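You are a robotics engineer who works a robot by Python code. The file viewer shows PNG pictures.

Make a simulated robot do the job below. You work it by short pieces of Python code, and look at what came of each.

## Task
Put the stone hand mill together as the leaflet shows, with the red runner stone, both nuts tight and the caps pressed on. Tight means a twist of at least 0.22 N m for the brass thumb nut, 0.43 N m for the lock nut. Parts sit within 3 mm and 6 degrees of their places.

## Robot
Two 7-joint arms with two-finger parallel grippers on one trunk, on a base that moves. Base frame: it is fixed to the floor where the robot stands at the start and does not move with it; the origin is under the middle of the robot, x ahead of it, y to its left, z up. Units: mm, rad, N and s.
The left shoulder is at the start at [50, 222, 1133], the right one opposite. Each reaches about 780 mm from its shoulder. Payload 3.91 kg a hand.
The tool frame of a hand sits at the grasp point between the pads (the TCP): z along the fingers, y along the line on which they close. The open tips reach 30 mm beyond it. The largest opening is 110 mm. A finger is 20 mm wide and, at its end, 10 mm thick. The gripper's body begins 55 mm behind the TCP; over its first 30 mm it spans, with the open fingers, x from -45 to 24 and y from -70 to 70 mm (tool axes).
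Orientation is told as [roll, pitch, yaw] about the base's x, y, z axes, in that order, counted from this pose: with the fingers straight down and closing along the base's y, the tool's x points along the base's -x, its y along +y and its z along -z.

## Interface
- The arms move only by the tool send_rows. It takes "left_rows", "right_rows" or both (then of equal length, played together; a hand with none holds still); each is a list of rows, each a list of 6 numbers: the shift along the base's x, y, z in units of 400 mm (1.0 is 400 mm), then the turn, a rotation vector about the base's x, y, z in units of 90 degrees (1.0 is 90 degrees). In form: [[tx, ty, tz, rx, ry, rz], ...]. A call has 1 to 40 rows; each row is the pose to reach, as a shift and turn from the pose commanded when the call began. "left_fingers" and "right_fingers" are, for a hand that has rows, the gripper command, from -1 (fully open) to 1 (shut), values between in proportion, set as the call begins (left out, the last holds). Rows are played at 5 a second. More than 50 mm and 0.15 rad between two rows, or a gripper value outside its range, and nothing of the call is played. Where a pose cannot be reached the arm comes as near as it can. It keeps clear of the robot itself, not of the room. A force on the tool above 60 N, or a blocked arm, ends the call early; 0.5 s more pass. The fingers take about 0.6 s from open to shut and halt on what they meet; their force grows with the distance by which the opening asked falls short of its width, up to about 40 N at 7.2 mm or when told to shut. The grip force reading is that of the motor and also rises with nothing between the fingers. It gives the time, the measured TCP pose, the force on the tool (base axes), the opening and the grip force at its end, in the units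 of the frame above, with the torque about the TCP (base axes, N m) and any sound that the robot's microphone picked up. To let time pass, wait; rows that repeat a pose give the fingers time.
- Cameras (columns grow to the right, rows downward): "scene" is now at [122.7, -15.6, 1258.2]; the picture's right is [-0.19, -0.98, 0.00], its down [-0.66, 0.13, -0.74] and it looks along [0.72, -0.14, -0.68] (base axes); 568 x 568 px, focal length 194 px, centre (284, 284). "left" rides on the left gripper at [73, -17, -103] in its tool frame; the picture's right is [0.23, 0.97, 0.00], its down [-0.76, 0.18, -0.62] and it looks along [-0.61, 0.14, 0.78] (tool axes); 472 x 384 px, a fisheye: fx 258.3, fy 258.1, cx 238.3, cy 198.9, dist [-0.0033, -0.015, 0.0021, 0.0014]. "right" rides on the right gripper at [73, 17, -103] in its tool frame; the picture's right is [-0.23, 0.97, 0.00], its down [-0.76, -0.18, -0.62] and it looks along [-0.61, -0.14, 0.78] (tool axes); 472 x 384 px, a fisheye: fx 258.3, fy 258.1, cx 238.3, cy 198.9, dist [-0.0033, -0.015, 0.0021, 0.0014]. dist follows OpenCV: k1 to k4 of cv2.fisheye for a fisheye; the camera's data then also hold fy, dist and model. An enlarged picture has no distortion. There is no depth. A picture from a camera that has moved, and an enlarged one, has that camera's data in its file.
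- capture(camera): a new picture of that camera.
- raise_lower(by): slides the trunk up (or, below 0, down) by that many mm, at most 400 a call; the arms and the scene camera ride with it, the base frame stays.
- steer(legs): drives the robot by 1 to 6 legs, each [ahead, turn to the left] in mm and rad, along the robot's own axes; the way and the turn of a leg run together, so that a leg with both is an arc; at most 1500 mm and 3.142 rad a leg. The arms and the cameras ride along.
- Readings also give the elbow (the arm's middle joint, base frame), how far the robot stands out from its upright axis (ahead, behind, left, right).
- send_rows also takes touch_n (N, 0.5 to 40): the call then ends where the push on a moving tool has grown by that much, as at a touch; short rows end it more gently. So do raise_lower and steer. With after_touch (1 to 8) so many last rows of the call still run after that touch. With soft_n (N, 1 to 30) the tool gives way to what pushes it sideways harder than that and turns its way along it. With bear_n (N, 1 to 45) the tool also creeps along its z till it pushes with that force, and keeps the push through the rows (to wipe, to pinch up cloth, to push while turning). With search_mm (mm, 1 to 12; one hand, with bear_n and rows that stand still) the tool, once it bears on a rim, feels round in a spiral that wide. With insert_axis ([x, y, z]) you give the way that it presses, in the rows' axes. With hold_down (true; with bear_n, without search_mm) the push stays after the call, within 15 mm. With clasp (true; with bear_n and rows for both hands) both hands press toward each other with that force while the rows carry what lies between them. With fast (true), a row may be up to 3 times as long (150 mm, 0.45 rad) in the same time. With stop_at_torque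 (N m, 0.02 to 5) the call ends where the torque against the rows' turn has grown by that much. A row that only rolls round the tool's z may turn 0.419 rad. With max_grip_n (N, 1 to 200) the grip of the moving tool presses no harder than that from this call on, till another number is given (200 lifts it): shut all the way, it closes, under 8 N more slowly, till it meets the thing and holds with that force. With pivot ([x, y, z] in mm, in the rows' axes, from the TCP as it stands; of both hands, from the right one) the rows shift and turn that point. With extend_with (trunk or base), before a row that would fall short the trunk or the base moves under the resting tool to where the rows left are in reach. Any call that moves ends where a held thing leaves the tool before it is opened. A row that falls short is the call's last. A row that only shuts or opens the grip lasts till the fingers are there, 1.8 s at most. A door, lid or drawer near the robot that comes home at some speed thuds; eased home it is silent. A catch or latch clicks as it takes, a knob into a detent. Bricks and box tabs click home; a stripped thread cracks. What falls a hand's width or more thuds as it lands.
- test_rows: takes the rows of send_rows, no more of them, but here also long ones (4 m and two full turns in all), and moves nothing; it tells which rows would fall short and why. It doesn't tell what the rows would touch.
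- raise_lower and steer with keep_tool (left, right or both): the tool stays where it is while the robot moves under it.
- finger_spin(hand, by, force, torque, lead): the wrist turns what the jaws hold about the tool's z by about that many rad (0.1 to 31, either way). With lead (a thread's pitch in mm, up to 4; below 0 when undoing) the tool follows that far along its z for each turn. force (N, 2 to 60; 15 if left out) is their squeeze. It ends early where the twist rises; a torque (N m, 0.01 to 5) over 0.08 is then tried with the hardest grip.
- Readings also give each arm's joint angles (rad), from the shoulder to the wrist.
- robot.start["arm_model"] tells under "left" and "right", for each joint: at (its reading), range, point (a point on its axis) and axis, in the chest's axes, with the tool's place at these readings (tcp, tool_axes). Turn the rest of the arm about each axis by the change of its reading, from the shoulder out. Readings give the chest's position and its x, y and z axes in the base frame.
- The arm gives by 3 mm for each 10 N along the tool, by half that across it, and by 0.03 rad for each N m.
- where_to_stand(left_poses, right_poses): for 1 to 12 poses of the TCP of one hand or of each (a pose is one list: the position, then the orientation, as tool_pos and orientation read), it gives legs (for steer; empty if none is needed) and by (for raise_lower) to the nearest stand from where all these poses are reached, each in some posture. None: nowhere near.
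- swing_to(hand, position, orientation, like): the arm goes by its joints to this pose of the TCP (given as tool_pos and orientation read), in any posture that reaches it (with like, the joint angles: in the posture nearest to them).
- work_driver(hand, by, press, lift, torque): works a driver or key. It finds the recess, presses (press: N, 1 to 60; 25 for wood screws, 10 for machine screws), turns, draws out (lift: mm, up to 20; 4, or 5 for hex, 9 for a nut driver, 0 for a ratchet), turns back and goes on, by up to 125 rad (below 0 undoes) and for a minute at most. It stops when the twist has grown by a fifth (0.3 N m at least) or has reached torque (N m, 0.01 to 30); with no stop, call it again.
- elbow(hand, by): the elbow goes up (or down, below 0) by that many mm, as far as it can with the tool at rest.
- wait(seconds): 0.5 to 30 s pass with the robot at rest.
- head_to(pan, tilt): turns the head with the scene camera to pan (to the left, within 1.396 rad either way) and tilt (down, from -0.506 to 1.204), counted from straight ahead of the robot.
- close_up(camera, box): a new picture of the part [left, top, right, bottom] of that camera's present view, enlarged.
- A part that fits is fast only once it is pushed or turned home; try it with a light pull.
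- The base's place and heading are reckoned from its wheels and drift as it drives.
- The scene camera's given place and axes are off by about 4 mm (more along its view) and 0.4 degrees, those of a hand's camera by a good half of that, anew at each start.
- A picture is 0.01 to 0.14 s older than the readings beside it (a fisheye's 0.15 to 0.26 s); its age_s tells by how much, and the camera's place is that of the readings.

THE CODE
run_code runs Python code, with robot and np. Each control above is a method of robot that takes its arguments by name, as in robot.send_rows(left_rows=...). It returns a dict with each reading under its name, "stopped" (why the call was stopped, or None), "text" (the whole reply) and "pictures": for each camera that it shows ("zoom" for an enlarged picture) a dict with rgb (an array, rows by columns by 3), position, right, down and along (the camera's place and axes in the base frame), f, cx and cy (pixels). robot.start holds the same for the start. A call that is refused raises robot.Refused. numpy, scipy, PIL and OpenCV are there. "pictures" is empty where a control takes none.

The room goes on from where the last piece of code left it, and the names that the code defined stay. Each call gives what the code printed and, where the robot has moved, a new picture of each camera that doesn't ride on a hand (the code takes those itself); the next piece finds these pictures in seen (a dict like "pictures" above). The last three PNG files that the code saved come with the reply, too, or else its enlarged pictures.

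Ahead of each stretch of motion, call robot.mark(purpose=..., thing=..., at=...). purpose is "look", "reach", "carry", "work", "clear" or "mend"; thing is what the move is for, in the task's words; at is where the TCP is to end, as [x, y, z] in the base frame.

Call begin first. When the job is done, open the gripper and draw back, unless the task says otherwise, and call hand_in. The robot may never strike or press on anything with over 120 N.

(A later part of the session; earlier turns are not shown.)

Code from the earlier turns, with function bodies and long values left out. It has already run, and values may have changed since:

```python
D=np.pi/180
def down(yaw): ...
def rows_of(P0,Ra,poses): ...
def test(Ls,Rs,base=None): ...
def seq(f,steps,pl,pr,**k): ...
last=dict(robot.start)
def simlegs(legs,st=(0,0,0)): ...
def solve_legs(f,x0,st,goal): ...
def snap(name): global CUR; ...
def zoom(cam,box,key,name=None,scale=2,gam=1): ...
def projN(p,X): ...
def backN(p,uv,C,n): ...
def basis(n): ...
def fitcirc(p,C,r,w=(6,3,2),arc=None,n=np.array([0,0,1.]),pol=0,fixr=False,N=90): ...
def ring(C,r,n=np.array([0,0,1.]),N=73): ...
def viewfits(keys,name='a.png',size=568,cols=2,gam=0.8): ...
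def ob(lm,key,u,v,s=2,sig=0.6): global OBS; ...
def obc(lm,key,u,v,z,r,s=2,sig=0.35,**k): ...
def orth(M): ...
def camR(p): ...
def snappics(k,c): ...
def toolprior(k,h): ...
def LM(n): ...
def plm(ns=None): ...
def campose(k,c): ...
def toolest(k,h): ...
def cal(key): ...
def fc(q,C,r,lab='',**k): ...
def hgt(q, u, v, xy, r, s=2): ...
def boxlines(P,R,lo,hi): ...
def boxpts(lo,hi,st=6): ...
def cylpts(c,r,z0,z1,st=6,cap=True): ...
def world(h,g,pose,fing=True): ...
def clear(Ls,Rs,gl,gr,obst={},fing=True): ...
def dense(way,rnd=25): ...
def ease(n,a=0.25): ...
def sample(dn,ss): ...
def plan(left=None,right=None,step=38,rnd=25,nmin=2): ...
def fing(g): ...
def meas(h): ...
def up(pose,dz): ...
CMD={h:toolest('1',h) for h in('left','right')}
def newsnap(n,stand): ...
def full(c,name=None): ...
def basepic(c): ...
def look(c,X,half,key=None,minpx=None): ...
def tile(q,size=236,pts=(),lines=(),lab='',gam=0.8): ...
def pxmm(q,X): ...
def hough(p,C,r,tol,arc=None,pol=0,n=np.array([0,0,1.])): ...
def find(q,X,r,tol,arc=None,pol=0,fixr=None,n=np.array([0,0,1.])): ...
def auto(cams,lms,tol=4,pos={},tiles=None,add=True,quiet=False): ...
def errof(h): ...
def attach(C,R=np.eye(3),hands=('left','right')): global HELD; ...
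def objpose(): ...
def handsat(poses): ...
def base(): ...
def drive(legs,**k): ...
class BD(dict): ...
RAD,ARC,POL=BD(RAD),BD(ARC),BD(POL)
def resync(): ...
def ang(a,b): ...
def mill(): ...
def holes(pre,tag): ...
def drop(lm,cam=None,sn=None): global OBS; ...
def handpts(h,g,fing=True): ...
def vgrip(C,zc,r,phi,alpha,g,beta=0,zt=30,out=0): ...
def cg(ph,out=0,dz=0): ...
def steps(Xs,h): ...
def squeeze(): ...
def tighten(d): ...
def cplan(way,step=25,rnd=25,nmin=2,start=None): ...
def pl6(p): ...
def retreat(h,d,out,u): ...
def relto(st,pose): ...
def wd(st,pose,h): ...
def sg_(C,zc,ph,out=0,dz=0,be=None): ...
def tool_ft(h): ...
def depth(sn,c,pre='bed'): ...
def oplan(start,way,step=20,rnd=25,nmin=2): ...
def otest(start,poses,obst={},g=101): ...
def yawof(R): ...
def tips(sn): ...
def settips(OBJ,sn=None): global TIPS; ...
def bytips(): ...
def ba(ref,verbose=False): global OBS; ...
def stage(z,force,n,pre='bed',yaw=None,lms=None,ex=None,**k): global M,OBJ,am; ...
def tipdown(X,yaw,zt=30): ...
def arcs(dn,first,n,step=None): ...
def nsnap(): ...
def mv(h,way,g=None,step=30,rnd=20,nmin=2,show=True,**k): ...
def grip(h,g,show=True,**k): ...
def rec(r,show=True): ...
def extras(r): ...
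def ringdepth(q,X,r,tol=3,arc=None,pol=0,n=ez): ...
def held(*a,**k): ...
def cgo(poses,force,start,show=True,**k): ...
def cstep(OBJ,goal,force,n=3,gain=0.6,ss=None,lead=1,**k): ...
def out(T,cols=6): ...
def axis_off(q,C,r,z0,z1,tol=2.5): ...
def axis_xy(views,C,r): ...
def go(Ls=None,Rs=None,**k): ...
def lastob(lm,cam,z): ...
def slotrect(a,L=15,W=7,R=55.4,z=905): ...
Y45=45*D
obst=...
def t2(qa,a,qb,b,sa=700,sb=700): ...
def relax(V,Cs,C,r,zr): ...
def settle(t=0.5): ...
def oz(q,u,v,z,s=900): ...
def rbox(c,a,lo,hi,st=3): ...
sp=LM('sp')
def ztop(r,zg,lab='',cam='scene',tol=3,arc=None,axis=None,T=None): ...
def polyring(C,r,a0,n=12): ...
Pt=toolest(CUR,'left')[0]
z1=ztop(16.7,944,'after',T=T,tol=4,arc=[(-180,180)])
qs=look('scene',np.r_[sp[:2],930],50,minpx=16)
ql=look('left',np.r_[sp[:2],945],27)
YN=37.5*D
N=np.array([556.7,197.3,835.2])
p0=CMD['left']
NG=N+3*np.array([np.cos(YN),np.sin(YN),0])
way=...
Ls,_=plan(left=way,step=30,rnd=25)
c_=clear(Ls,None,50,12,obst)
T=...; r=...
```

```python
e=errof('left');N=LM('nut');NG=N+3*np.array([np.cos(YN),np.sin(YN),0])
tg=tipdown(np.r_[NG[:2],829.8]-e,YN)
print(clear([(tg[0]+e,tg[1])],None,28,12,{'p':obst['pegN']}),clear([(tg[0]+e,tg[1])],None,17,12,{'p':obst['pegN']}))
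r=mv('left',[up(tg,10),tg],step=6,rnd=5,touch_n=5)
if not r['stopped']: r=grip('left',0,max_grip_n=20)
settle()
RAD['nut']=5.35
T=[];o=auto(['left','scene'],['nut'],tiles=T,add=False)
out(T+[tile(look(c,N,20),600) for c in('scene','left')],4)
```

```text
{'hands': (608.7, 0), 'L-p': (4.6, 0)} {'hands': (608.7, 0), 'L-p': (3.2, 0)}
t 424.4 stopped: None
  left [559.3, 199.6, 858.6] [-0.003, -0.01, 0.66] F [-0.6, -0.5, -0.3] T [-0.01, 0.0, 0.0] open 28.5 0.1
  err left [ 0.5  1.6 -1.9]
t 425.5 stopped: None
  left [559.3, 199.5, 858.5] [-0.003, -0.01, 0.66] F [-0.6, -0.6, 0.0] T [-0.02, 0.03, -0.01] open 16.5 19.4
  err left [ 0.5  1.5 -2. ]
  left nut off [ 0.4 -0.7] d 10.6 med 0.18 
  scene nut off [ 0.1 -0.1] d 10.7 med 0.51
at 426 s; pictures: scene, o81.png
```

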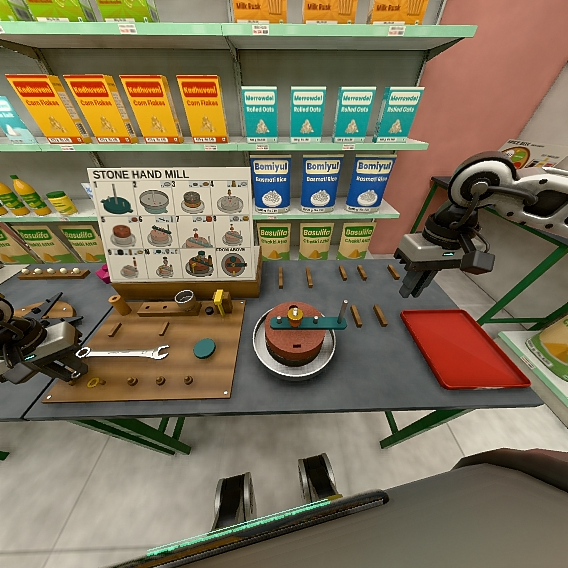

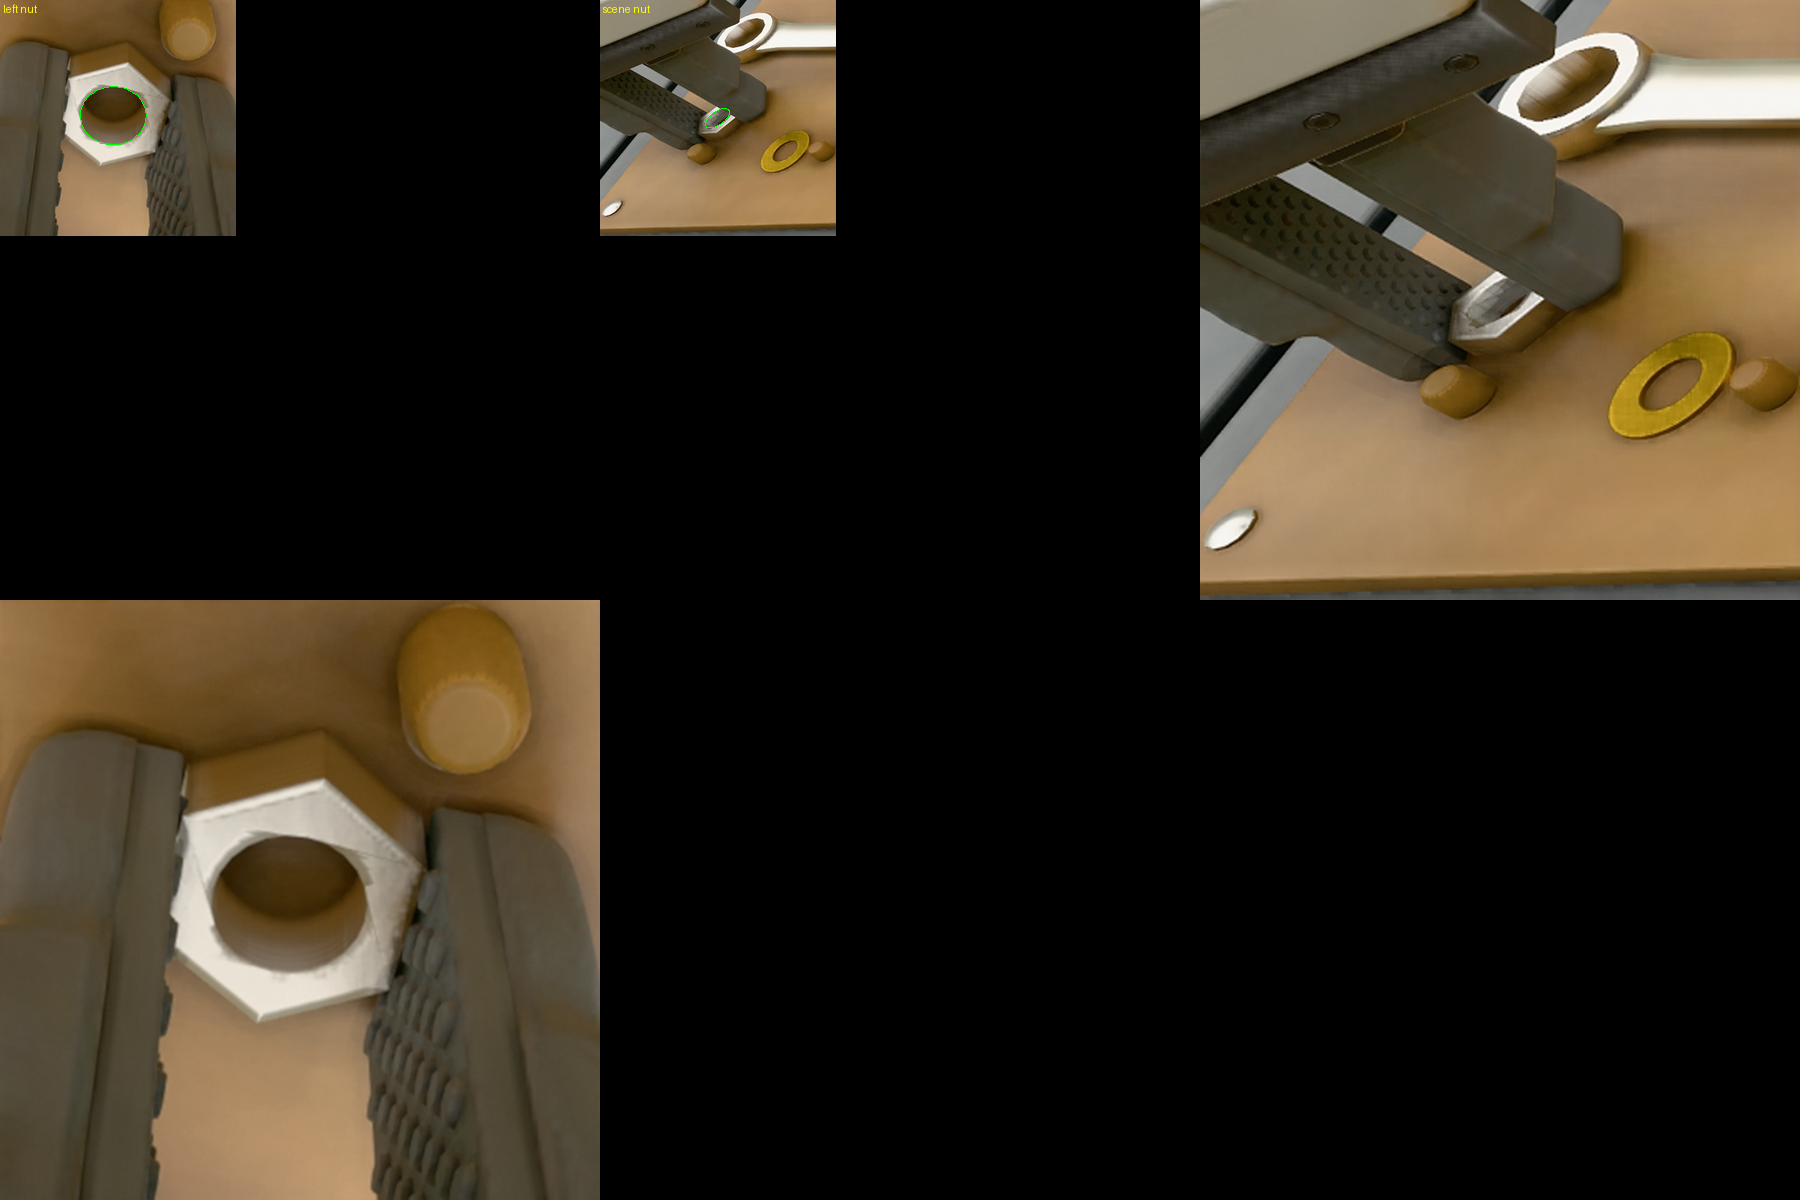

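```python
Pt,Rt=toolest(CUR,'left');nin=Rt.T@(o['left','nut'][1]['C']-Pt);print(nin)
p0=CMD['left']
robot.mark(purpose='carry',thing='lock nut',at=[sp[0],sp[1],982])
tg=(np.r_[sp[0],sp[1]-0.5,973]-down(Y45)@nin,down(Y45))
way=[up(p0,45),(np.array([615,-60,995.]),down(42*D)),(np.r_[sp[0]-3,sp[1]+16,1008.],down(Y45)),tg]
Ls,_=plan(left=way,step=30,rnd=22);print(len(Ls),test(Ls,None,CMD),clear(Ls,None,17,12,obst),tg[0])
r=go(Ls,None);settle()
Pt,Rt=toolest(CUR,'left');X=Pt+Rt@nin;RAD['nut#h']=5.35
T=[];o=auto(['left','scene'],['nut#h'],pos={'nut#h':X},tiles=T,add=False,tol=2.5);print(X-sp)
V={c:look(c,np.r_[sp[:2],960],22,minpx=16) for c in('scene','left')}
L=[ring(np.r_[sp[:2],z],r_) for z,r_ in((943,16.9),(943,5),(957.5,4))]+[ring(X,5.35)]
out([tile(V[c],900,lines=L) for c in V],2)
```

```text
[ 3.11584371 -0.13399688 22.96075672]
23 every row is in reach {'hands': (101.6, 22), 'L-sp': (8.3, 22), 'L-post': (73.5, 22), 'L-leaf': (173.3, 0), 'L-hop': (121.6, 0), 'L-sweep': (107.2, 13), 'L-lid': (106.2, 10), 'L-cap': (157.3, 10), 'L-pegT': (71.6, 6), 'L-pegB': (45.4, 0), 'L-pegN': (2.2, 0), 'L-handle': (105.9, 0)} [ 667.7358875  -281.82276417  995.96075672]
t 431.1 stopped: None
  left [667.6, -280.2, 995.6] [-0.003, -0.009, 0.786] F [-0.5, -0.1, 0.2] T [0.02, -0.04, -0.03] open 16.4 19.5
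  err left [-0.1  1.6 -0.4]
  left nut#h off [-0.4 -1.1] d 10.6 med 0.57 
  scene nut#h off [-1.8 -0.6] d 10.8 med 0.31 
[ 0.4603492   1.11911169 15.42284185]
at 432 s; pictures: scene, o82.png
```

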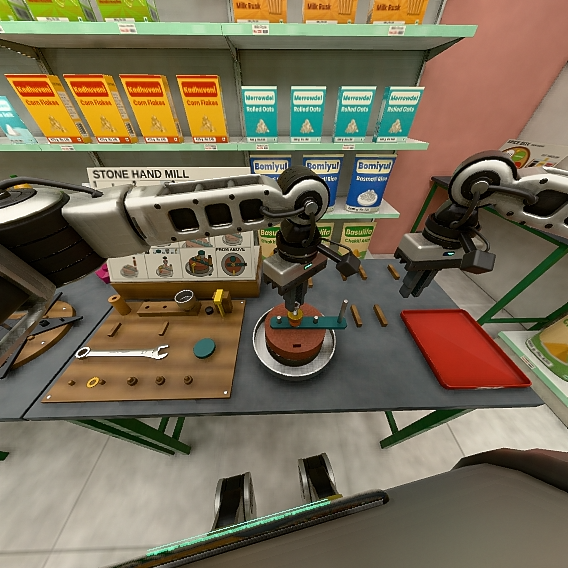

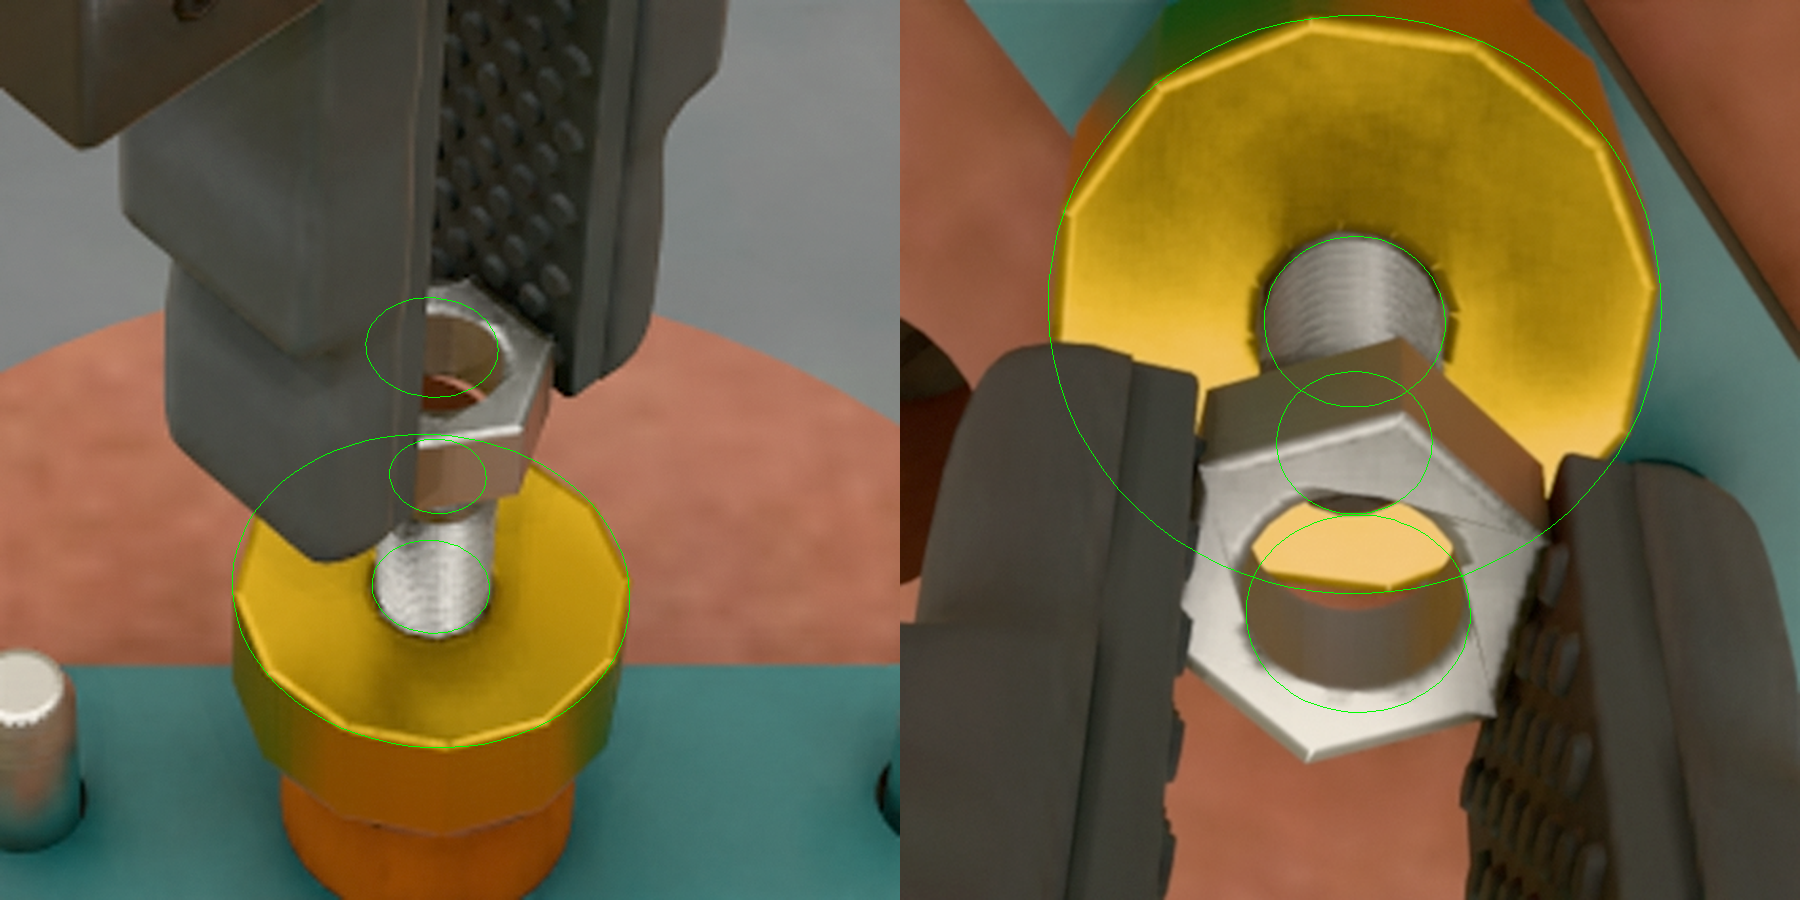

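```python
p0=CMD['left']
r=mv('left',[up(p0,[-0.35,-0.65,-3]),up(p0,[-0.35,-0.65,-21])],step=3,rnd=2,touch_n=6)
print(CMD['left'][0],p0[0]);settle()
out([tile(look(c,np.r_[sp[:2],954],22,minpx=16),700) for c in('scene','left')],2)
```

```text
t 433.9 stopped: stopped in row 9 (left hand): the force on the tool changed by as much as was asked; the commanded pose now lies on the row's line, as far along as the tool got
  left [667.5, -282.1, 981.4] [-0.003, -0.009, 0.786] F [-0.3, 0.2, 0.3] T [0.02, -0.05, -0.05] open 16.4 19.3
  >> stopped in row 9 (left hand): the force on the tool changed by as much as was asked; the commanded pose now lies on the row's line, as far along as the tool got
  err left [0.1 0.4 6.4]
[ 667.3858875  -282.47276417  981.42190121] [ 667.7358875  -281.82276417  995.96075672]
at 434 s; pictures: scene, o83.png
```

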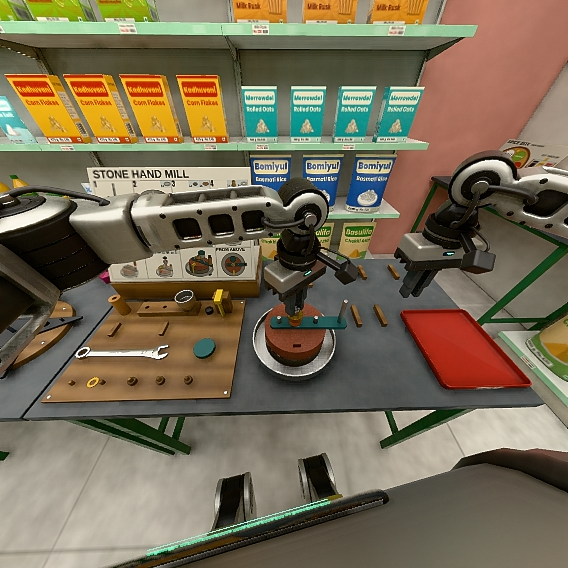

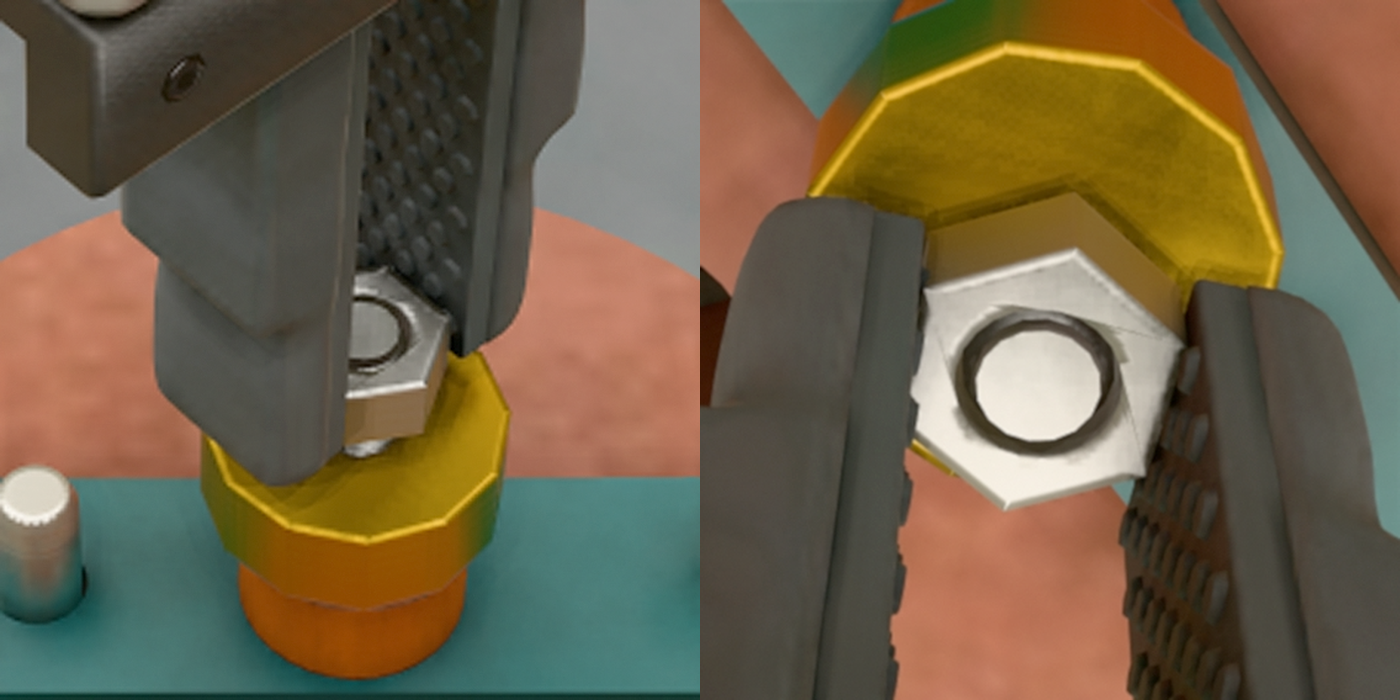

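```python
robot.mark(purpose='work',thing='lock nut',at=[665.5,-284.5,976])
r=grip('left',28)
p0=CMD['left'];Ls=[]
for i in range(1,7):
    f=min(1,i/3);Ls.append((p0[0]*(1-f)+np.array([665.4,-284.5,982.3])*f,down((45+20*i)*D)))
print(test(Ls,None,CMD))
try: r=go(Ls,None)
except robot.Refused as ex_:
    print(ex_);Ls,_=plan(left=[(np.array([665.4,-284.5,982.3]),down(165*D))],step=35);r=go(Ls,None)
settle()
out([tile(look(c,np.r_[sp[:2],954],22,minpx=16),700) for c in('scene','left')],2)
```

```text
t 435.0 stopped: None
  left [667.5, -282.8, 982.4] [-0.005, -0.009, 0.795] F [-0.8, 0.1, -0.2] T [0.03, 0.0, 0.02] open 28.5 0.1
  err left [ 0.1 -0.3  1. ]
every row is in reach
t 436.7 stopped: None
  left [666.4, -283.6, 981.9] [-0.004, -0.011, 2.89] F [0.0, 0.5, -0.7] T [0.01, 0.0, -0.01] open 28.5 0.2
  err left [ 1.   0.9 -0.4]
at 437 s; pictures: scene, o84.png
```

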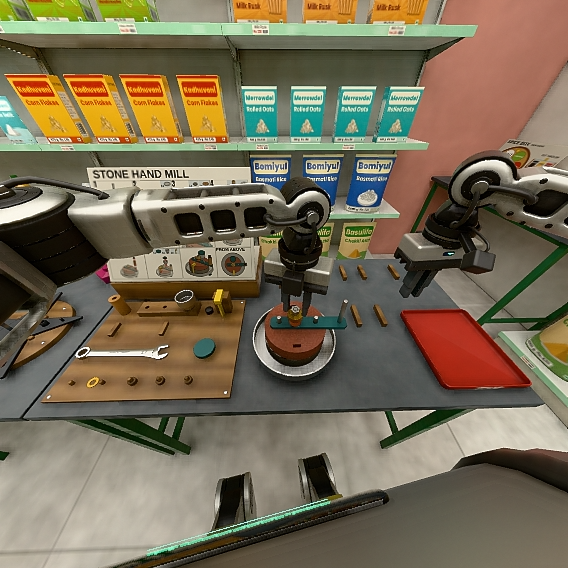

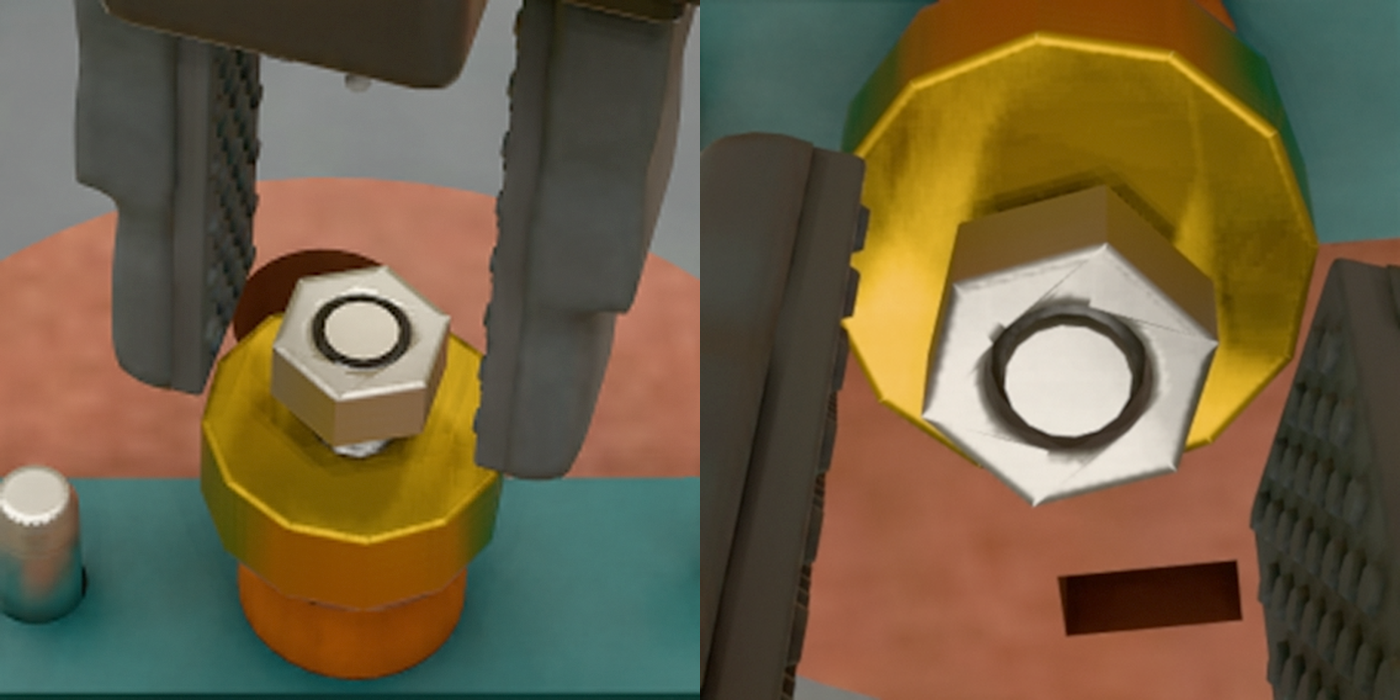

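```python
r=rec(robot.finger_spin(hand='left',by=31,force=15,lead=1.5,torque=0.55));extras(r);print(last['left_joint angles'])
settle();CMD['left']=meas('left')
out([tile(look(c,np.r_[sp[:2],950],22,minpx=16),700) for c in('scene','left')],2)
```

```text
t 511.9 stopped: None
  left [666.1, -283.2, 978.8] [0.003, 0.0, 0.247] F [-0.2, 0.0, -0.8] T [0.03, 0.02, 0.03] open 27.1 0.1
  >> fingers rolled: 12.078 | strokes: 12
[1.616, -0.021, -1.541, 1.52, -1.527, 1.606, -1.588]
at 512 s; pictures: scene, o85.png
```

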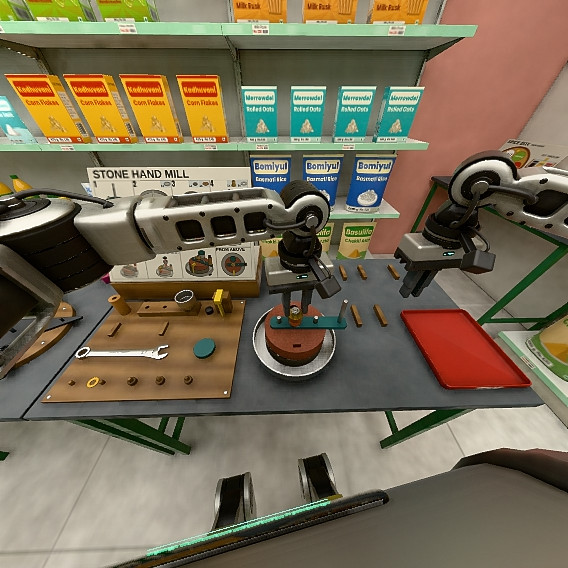

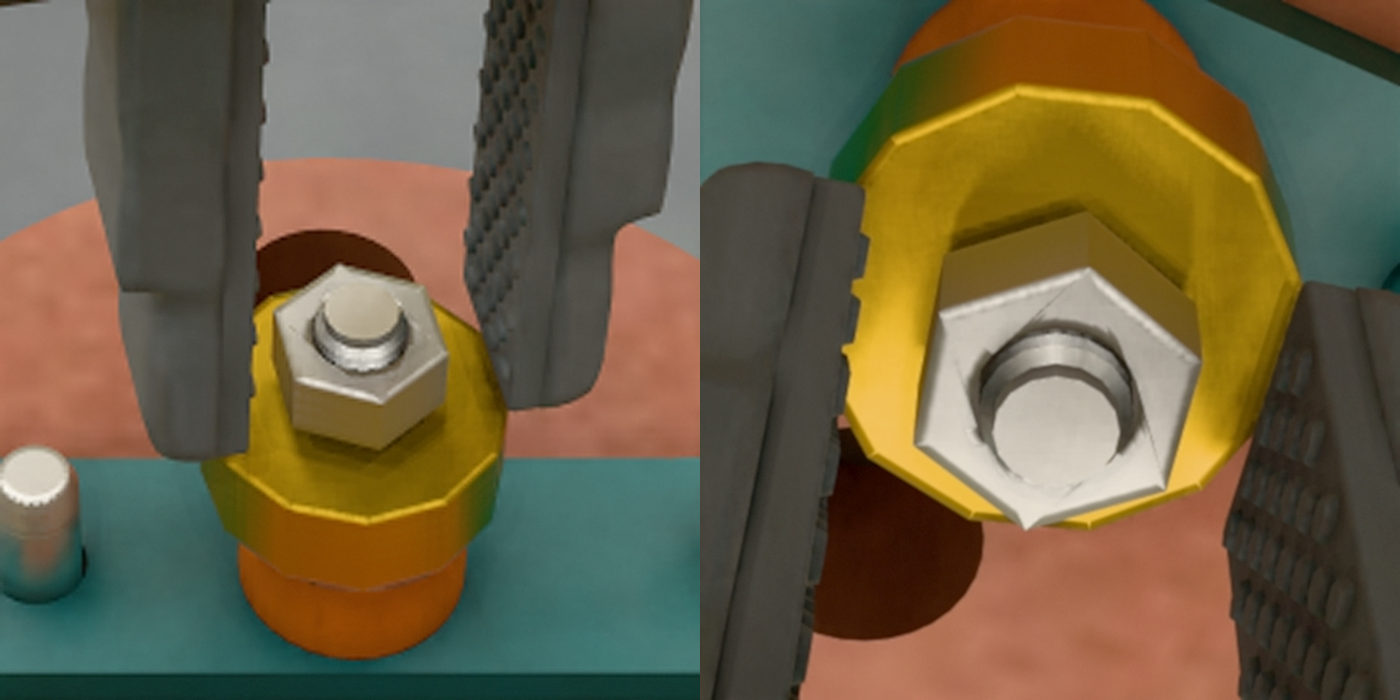

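```python
r=rec(robot.finger_spin(hand='left',by=22,force=20,lead=1.5,torque=0.55));extras(r);print(last['left_joint angles'])
settle();CMD['left']=meas('left')
out([tile(look(c,np.r_[sp[:2],950],22,minpx=16),700) for c in('scene','left')],2)
```

```text
t 571.8 stopped: None
  left [665.9, -284.0, 975.3] [0.011, -0.012, -0.809] F [-0.1, -0.1, 0.2] T [0.03, -0.02, 0.0] open 27.2 0.0
  >> fingers rolled: 16.755 | strokes: 6
[1.607, -0.017, -1.541, 1.532, -1.548, 1.597, -2.637]
at 572 s; pictures: scene, o86.png
```

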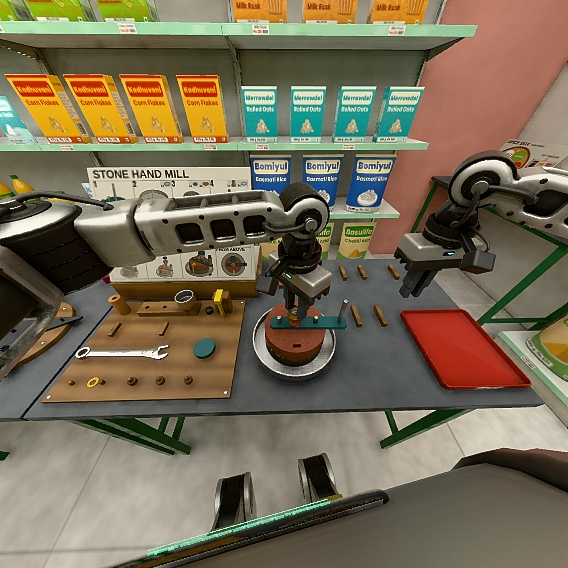

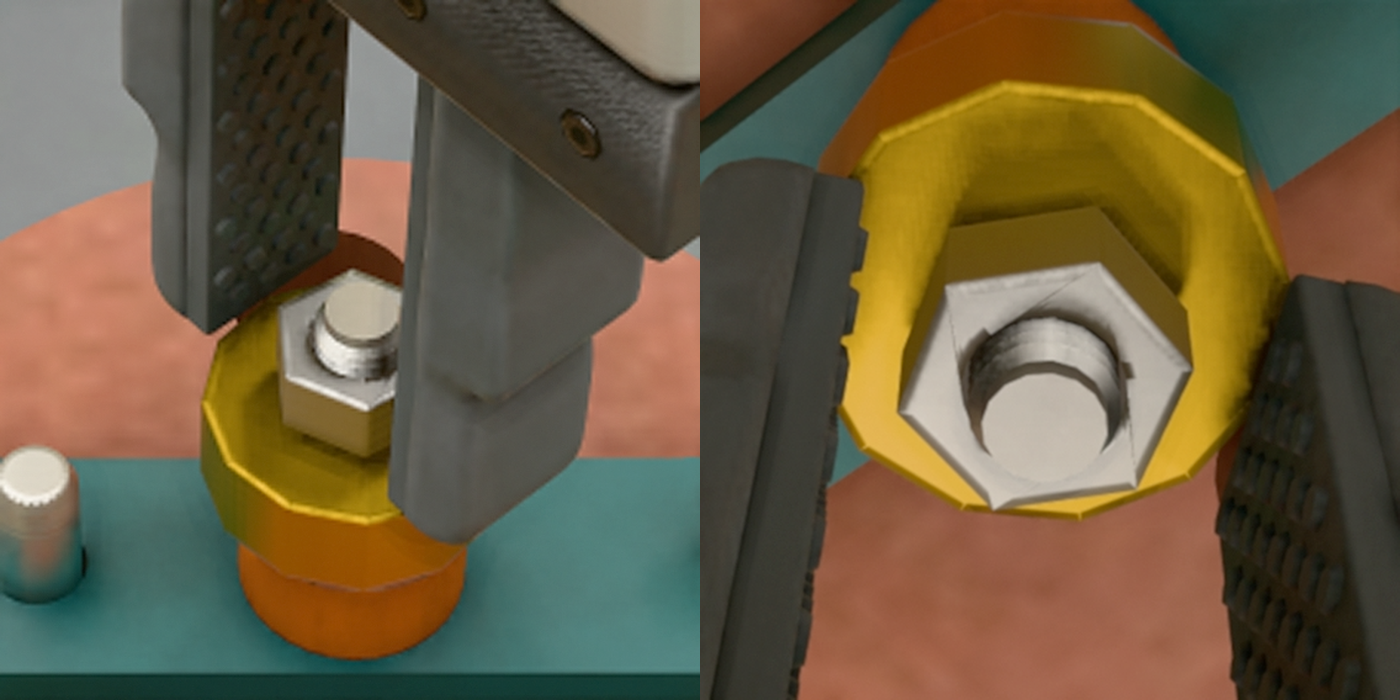

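```python
print(r['text'])
qs=look('scene',np.r_[sp[:2],950],12,minpx=9);ql=look('left',np.r_[sp[:2],950],18)
ax=np.r_[sp[0],sp[1]-0.2]
out([tile(q,900,lines=[ring(np.r_[ax,z],r_) for z,r_ in((957.5,4),(953,9.8),(943,9.8))]) for q in(qs,ql)],2)
```

```text
t: 571.8
left_tool_pos: [665.9, -284.0, 975.3]
left_orientation: [0.011, -0.012, -0.809]
left_ft_force: [-0.1, -0.1, 0.2]
left_mean force: [-0.35, -0.19, -0.12]
left_ft_torque: [0.03, -0.02, 0.0]
left_opening: 27.2
left_gripper_force: 0.0
left_joint angles: [1.607, -0.017, -1.541, 1.532, -1.548, 1.597, -2.637]
left_elbow: [571.4, -9.2, 1158.2]
right_tool_pos: [700.2, -520.8, 1009.7]
right_orientation: [0.001, 0.001, 0.142]
right_ft_force: [0.2, 0.3, 0.6]
right_mean force: [0.23, 0.09, -0.08]
right_ft_torque: [0.02, 0.0, -0.04]
right_opening: 12.2
right_gripper_force: 0.0
right_joint angles: [1.705, 1.36, -1.524, 2.105, -1.456, 1.71, -2.293]
right_elbow: [527.5, -748.0, 1154.8]
trunk travel left (down, up): [-387.0, 95.0]
robot x, y, heading: [279.7, -282.7, 0.235]
stands out: [435.0, 293.0, 293.0, 572.0]
chest position: [279.3, -283.5, 1145.3]
chest axes: [[0.9721, 0.2344, 0.0], [-0.2344, 0.9721, 0.0], [0.0, 0.0, 1.0]]
head pan, tilt: [-0.187, 0.742]
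stops so far: 1
fingers rolled: 16.755
strokes: 6
at 572 s; pictures: o87.png
```

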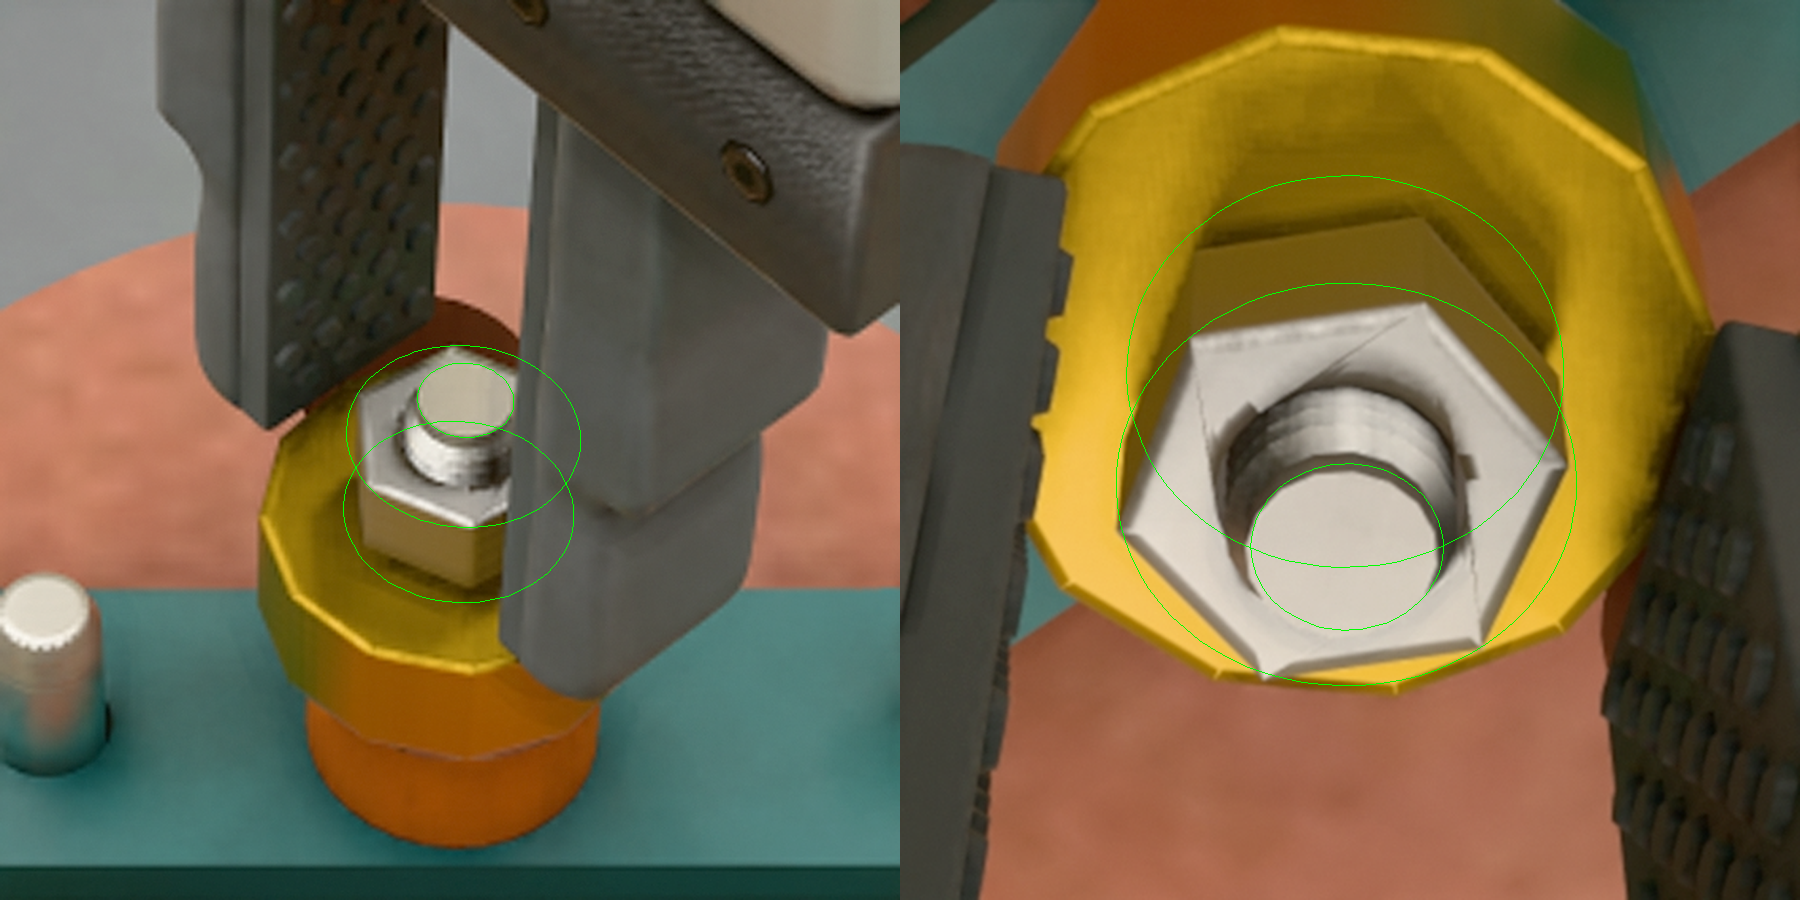

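```python
P=np.array([oz(ql,p[0]-900,p[1],953.1) for p in((1425,303),(1565,465),(1482,645),(1265,678),(1119,530),(1191,337))]);c=P.mean(0)
a=np.degrees(np.arctan2((P-c)[:,1],(P-c)[:,0]))%60;print(c,np.linalg.norm(P-c,axis=1).round(1),a.round(1))
ac=a.mean();print('yaw for flats =',ac,'mod 60; now',last['left_orientation'][2]/D)
def wind(y0,y1,P0,P1,st=0.4):
    n=int(np.ceil(abs(y1-y0)/st));return [(P0+(P1-P0)*(i/n),down(y0+(y1-y0)*i/n)) for i in range(1,n+1)]
ys=[ac+60*k for k in range(-2,6)];print(ys)
CMD['left']=meas('left');y0=last['left_orientation'][2]
Ls=wind(y0,ys[5]*D,CMD['left'][0],np.array([665.4,-284.5,977.6]));print(len(Ls),test(Ls,None,CMD))
```

```text
[ 665.61773283 -284.08458954  953.1       ] [9.7 9.6 9.7 9.8 9.7 9.8] [5.5 5.5 5.9 5.9 5.7 5.5]
yaw for flats = 5.683848432525887 mod 60; now -46.3522856260836
[np.float64(-114.31615156747411), np.float64(-54.316151567474115), np.float64(5.683848432525887), np.float64(65.68384843252589), np.float64(125.68384843252589), np.float64(185.68384843252588), np.float64(245.68384843252588), np.float64(305.6838484325259)]
11 every row is in reach
at 572 s; pictures: scene
```

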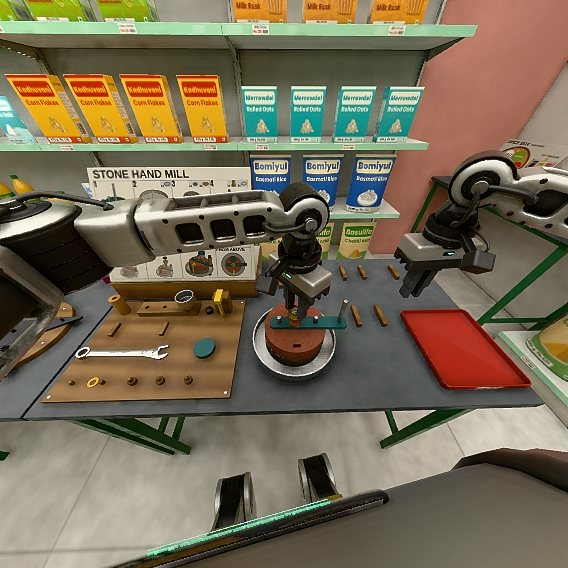

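```python
YS=ys[6]*D
Ls=wind(y0,YS,CMD['left'][0],np.array([665.6,-283.6,977.2]));print(len(Ls),test(Ls,None,CMD),clear(Ls,None,28,12,obst))
robot.mark(purpose='work',thing='lock nut',at=[665.5,-284,976])
r=go(Ls,None);settle();print(last['left_joint angles'])
T=[];o=auto(['scene','left'],['sp'],tiles=T,tol=2.5);ba('60');Pt,Rt=toolest(CUR,'left');print(Pt+Rt@[0,0,27]-sp,Rt[:,2])
out([tile(look(c,np.r_[sp[:2],950],22,minpx=16),700) for c in('scene','left')],2)
```

```text
13 every row is in reach {'hands': (80.3, 5), 'L-sp': (7.8, 3), 'L-post': (53.5, 11), 'L-leaf': (175.1, 0), 'L-hop': (261.0, 2), 'L-sweep': (180.8, 1), 'L-lid': (198.8, 0), 'L-cap': (245.6, 1), 'L-pegT': (346.3, 8), 'L-pegB': (403.6, 8), 'L-pegN': (460.6, 8), 'L-handle': (435.2, 12)}
t 575.5 stopped: None
  left [666.0, -282.5, 977.7] [-0.003, 0.004, -1.993] F [0.0, -0.3, -0.5] T [0.01, 0.01, 0.0] open 27.2 0.1
  err left [0.4 1.1 0.5]
[1.688, -0.021, -1.621, 1.52, -1.45, 1.531, 2.449]
  scene sp off [-0.5 -2.3] d 7.6 med 0.54 
  left sp off [-0.3 -1.2] d 8.0 med 0.24 
[ 0.90763205  1.25632183 -6.73124167] [-0.00171258  0.0060265  -0.99998037]
at 576 s; pictures: scene, o88.png
```

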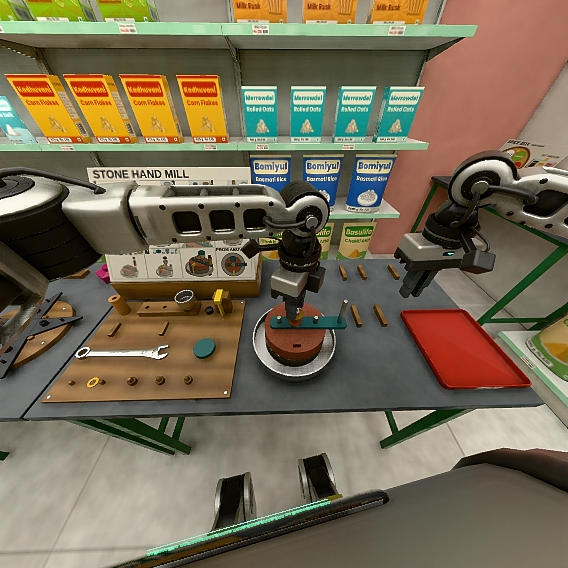

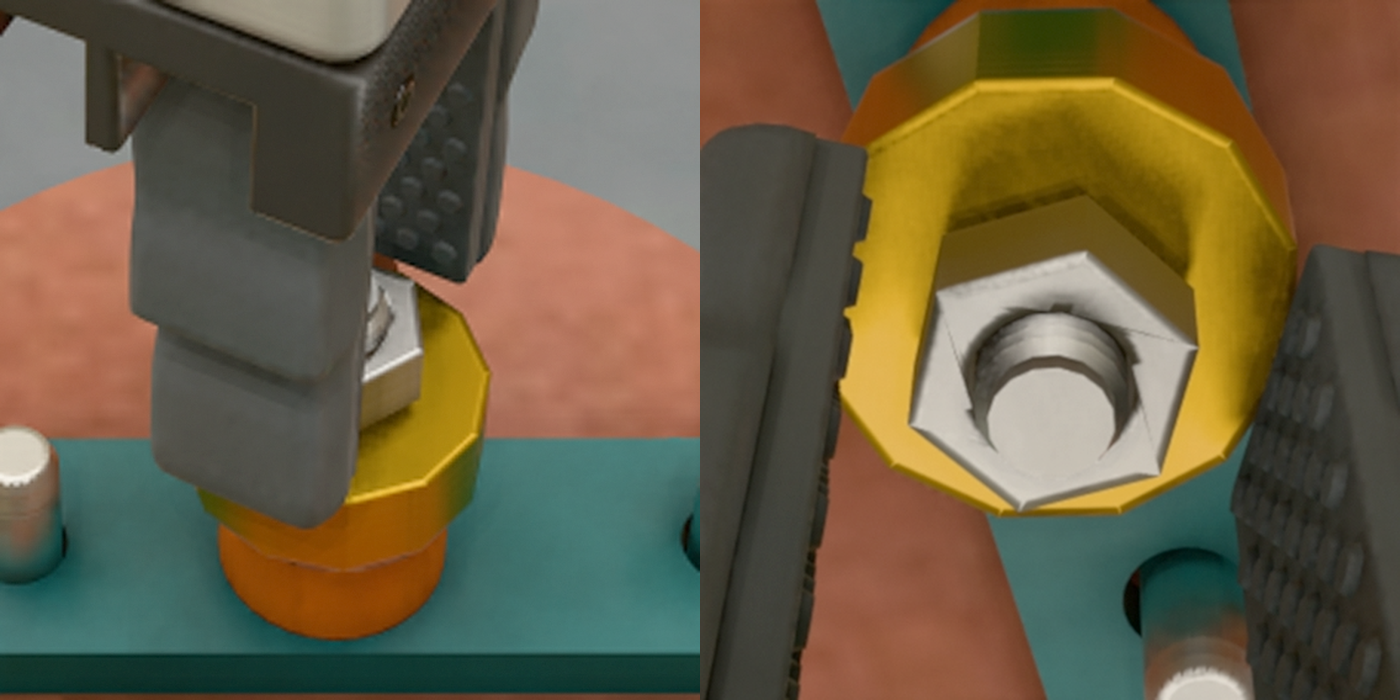

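```python
drop('sp','scene',CUR);ba('60');Pt,Rt=toolest(CUR,'left');sp=LM('sp');d=Pt+Rt@[0,0,27]-sp;print(d)
p0=up(CMD['left'],[-d[0],-d[1]-0.2,-0.8])
r=go([p0],None)
r=grip('left',0,max_grip_n=200)
def stroke(y0,dy,st,tq,lead=1.5):
    P0=CMD['left'][0];Ls=wind(y0,y0-dy,P0,P0-[0,0,lead*dy/2/np.pi],st)
    r=go(Ls,None,stop_at_torque=tq);return r,Ls
r,Ls=stroke(YS,290*D,0.2,0.45);print(last['left_joint angles'])
settle();print(last['left_ft_torque'],last['left_mean force'])
out([tile(look(c,np.r_[sp[:2],950],22,minpx=16),700) for c in('scene','left')],2)
```

```text
[ 0.93437009  1.43315729 -6.89837544]
t 576.5 stopped: None
  left [664.7, -284.2, 977.2] [-0.005, 0.005, -1.989] F [0.1, 0.5, -0.4] T [0.01, -0.02, 0.03] open 27.2 0.0
  err left [0.  1.  0.8]
t 577.1 stopped: None
  left [665.1, -284.4, 977.1] [-0.005, 0.005, -1.989] F [1.6, -0.6, 0.6] T [0.01, -0.02, 0.01] open 16.3 39.9
  err left [0.4 0.8 0.7]
t 578.0 stopped: stopped in row 3 (left hand): the torque grew by the amount asked; the commanded pose is now the measured one
  left [664.9, -284.2, 977.1] [-0.004, 0.006, -2.187] F [0.1, -0.5, 0.0] T [0.01, -0.04, 0.18] open 16.0 39.7
  >> stopped in row 3 (left hand): the torque grew by the amount asked; the commanded pose is now the measured one
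  err left [0.2 1.  1.9]
[1.681, -0.024, -1.618, 1.524, -1.461, 1.531, 2.26]
[-0.12, -0.06, 0.28] [-0.71, 0.19, -0.03]
at 579 s; pictures: scene, o89.png
```

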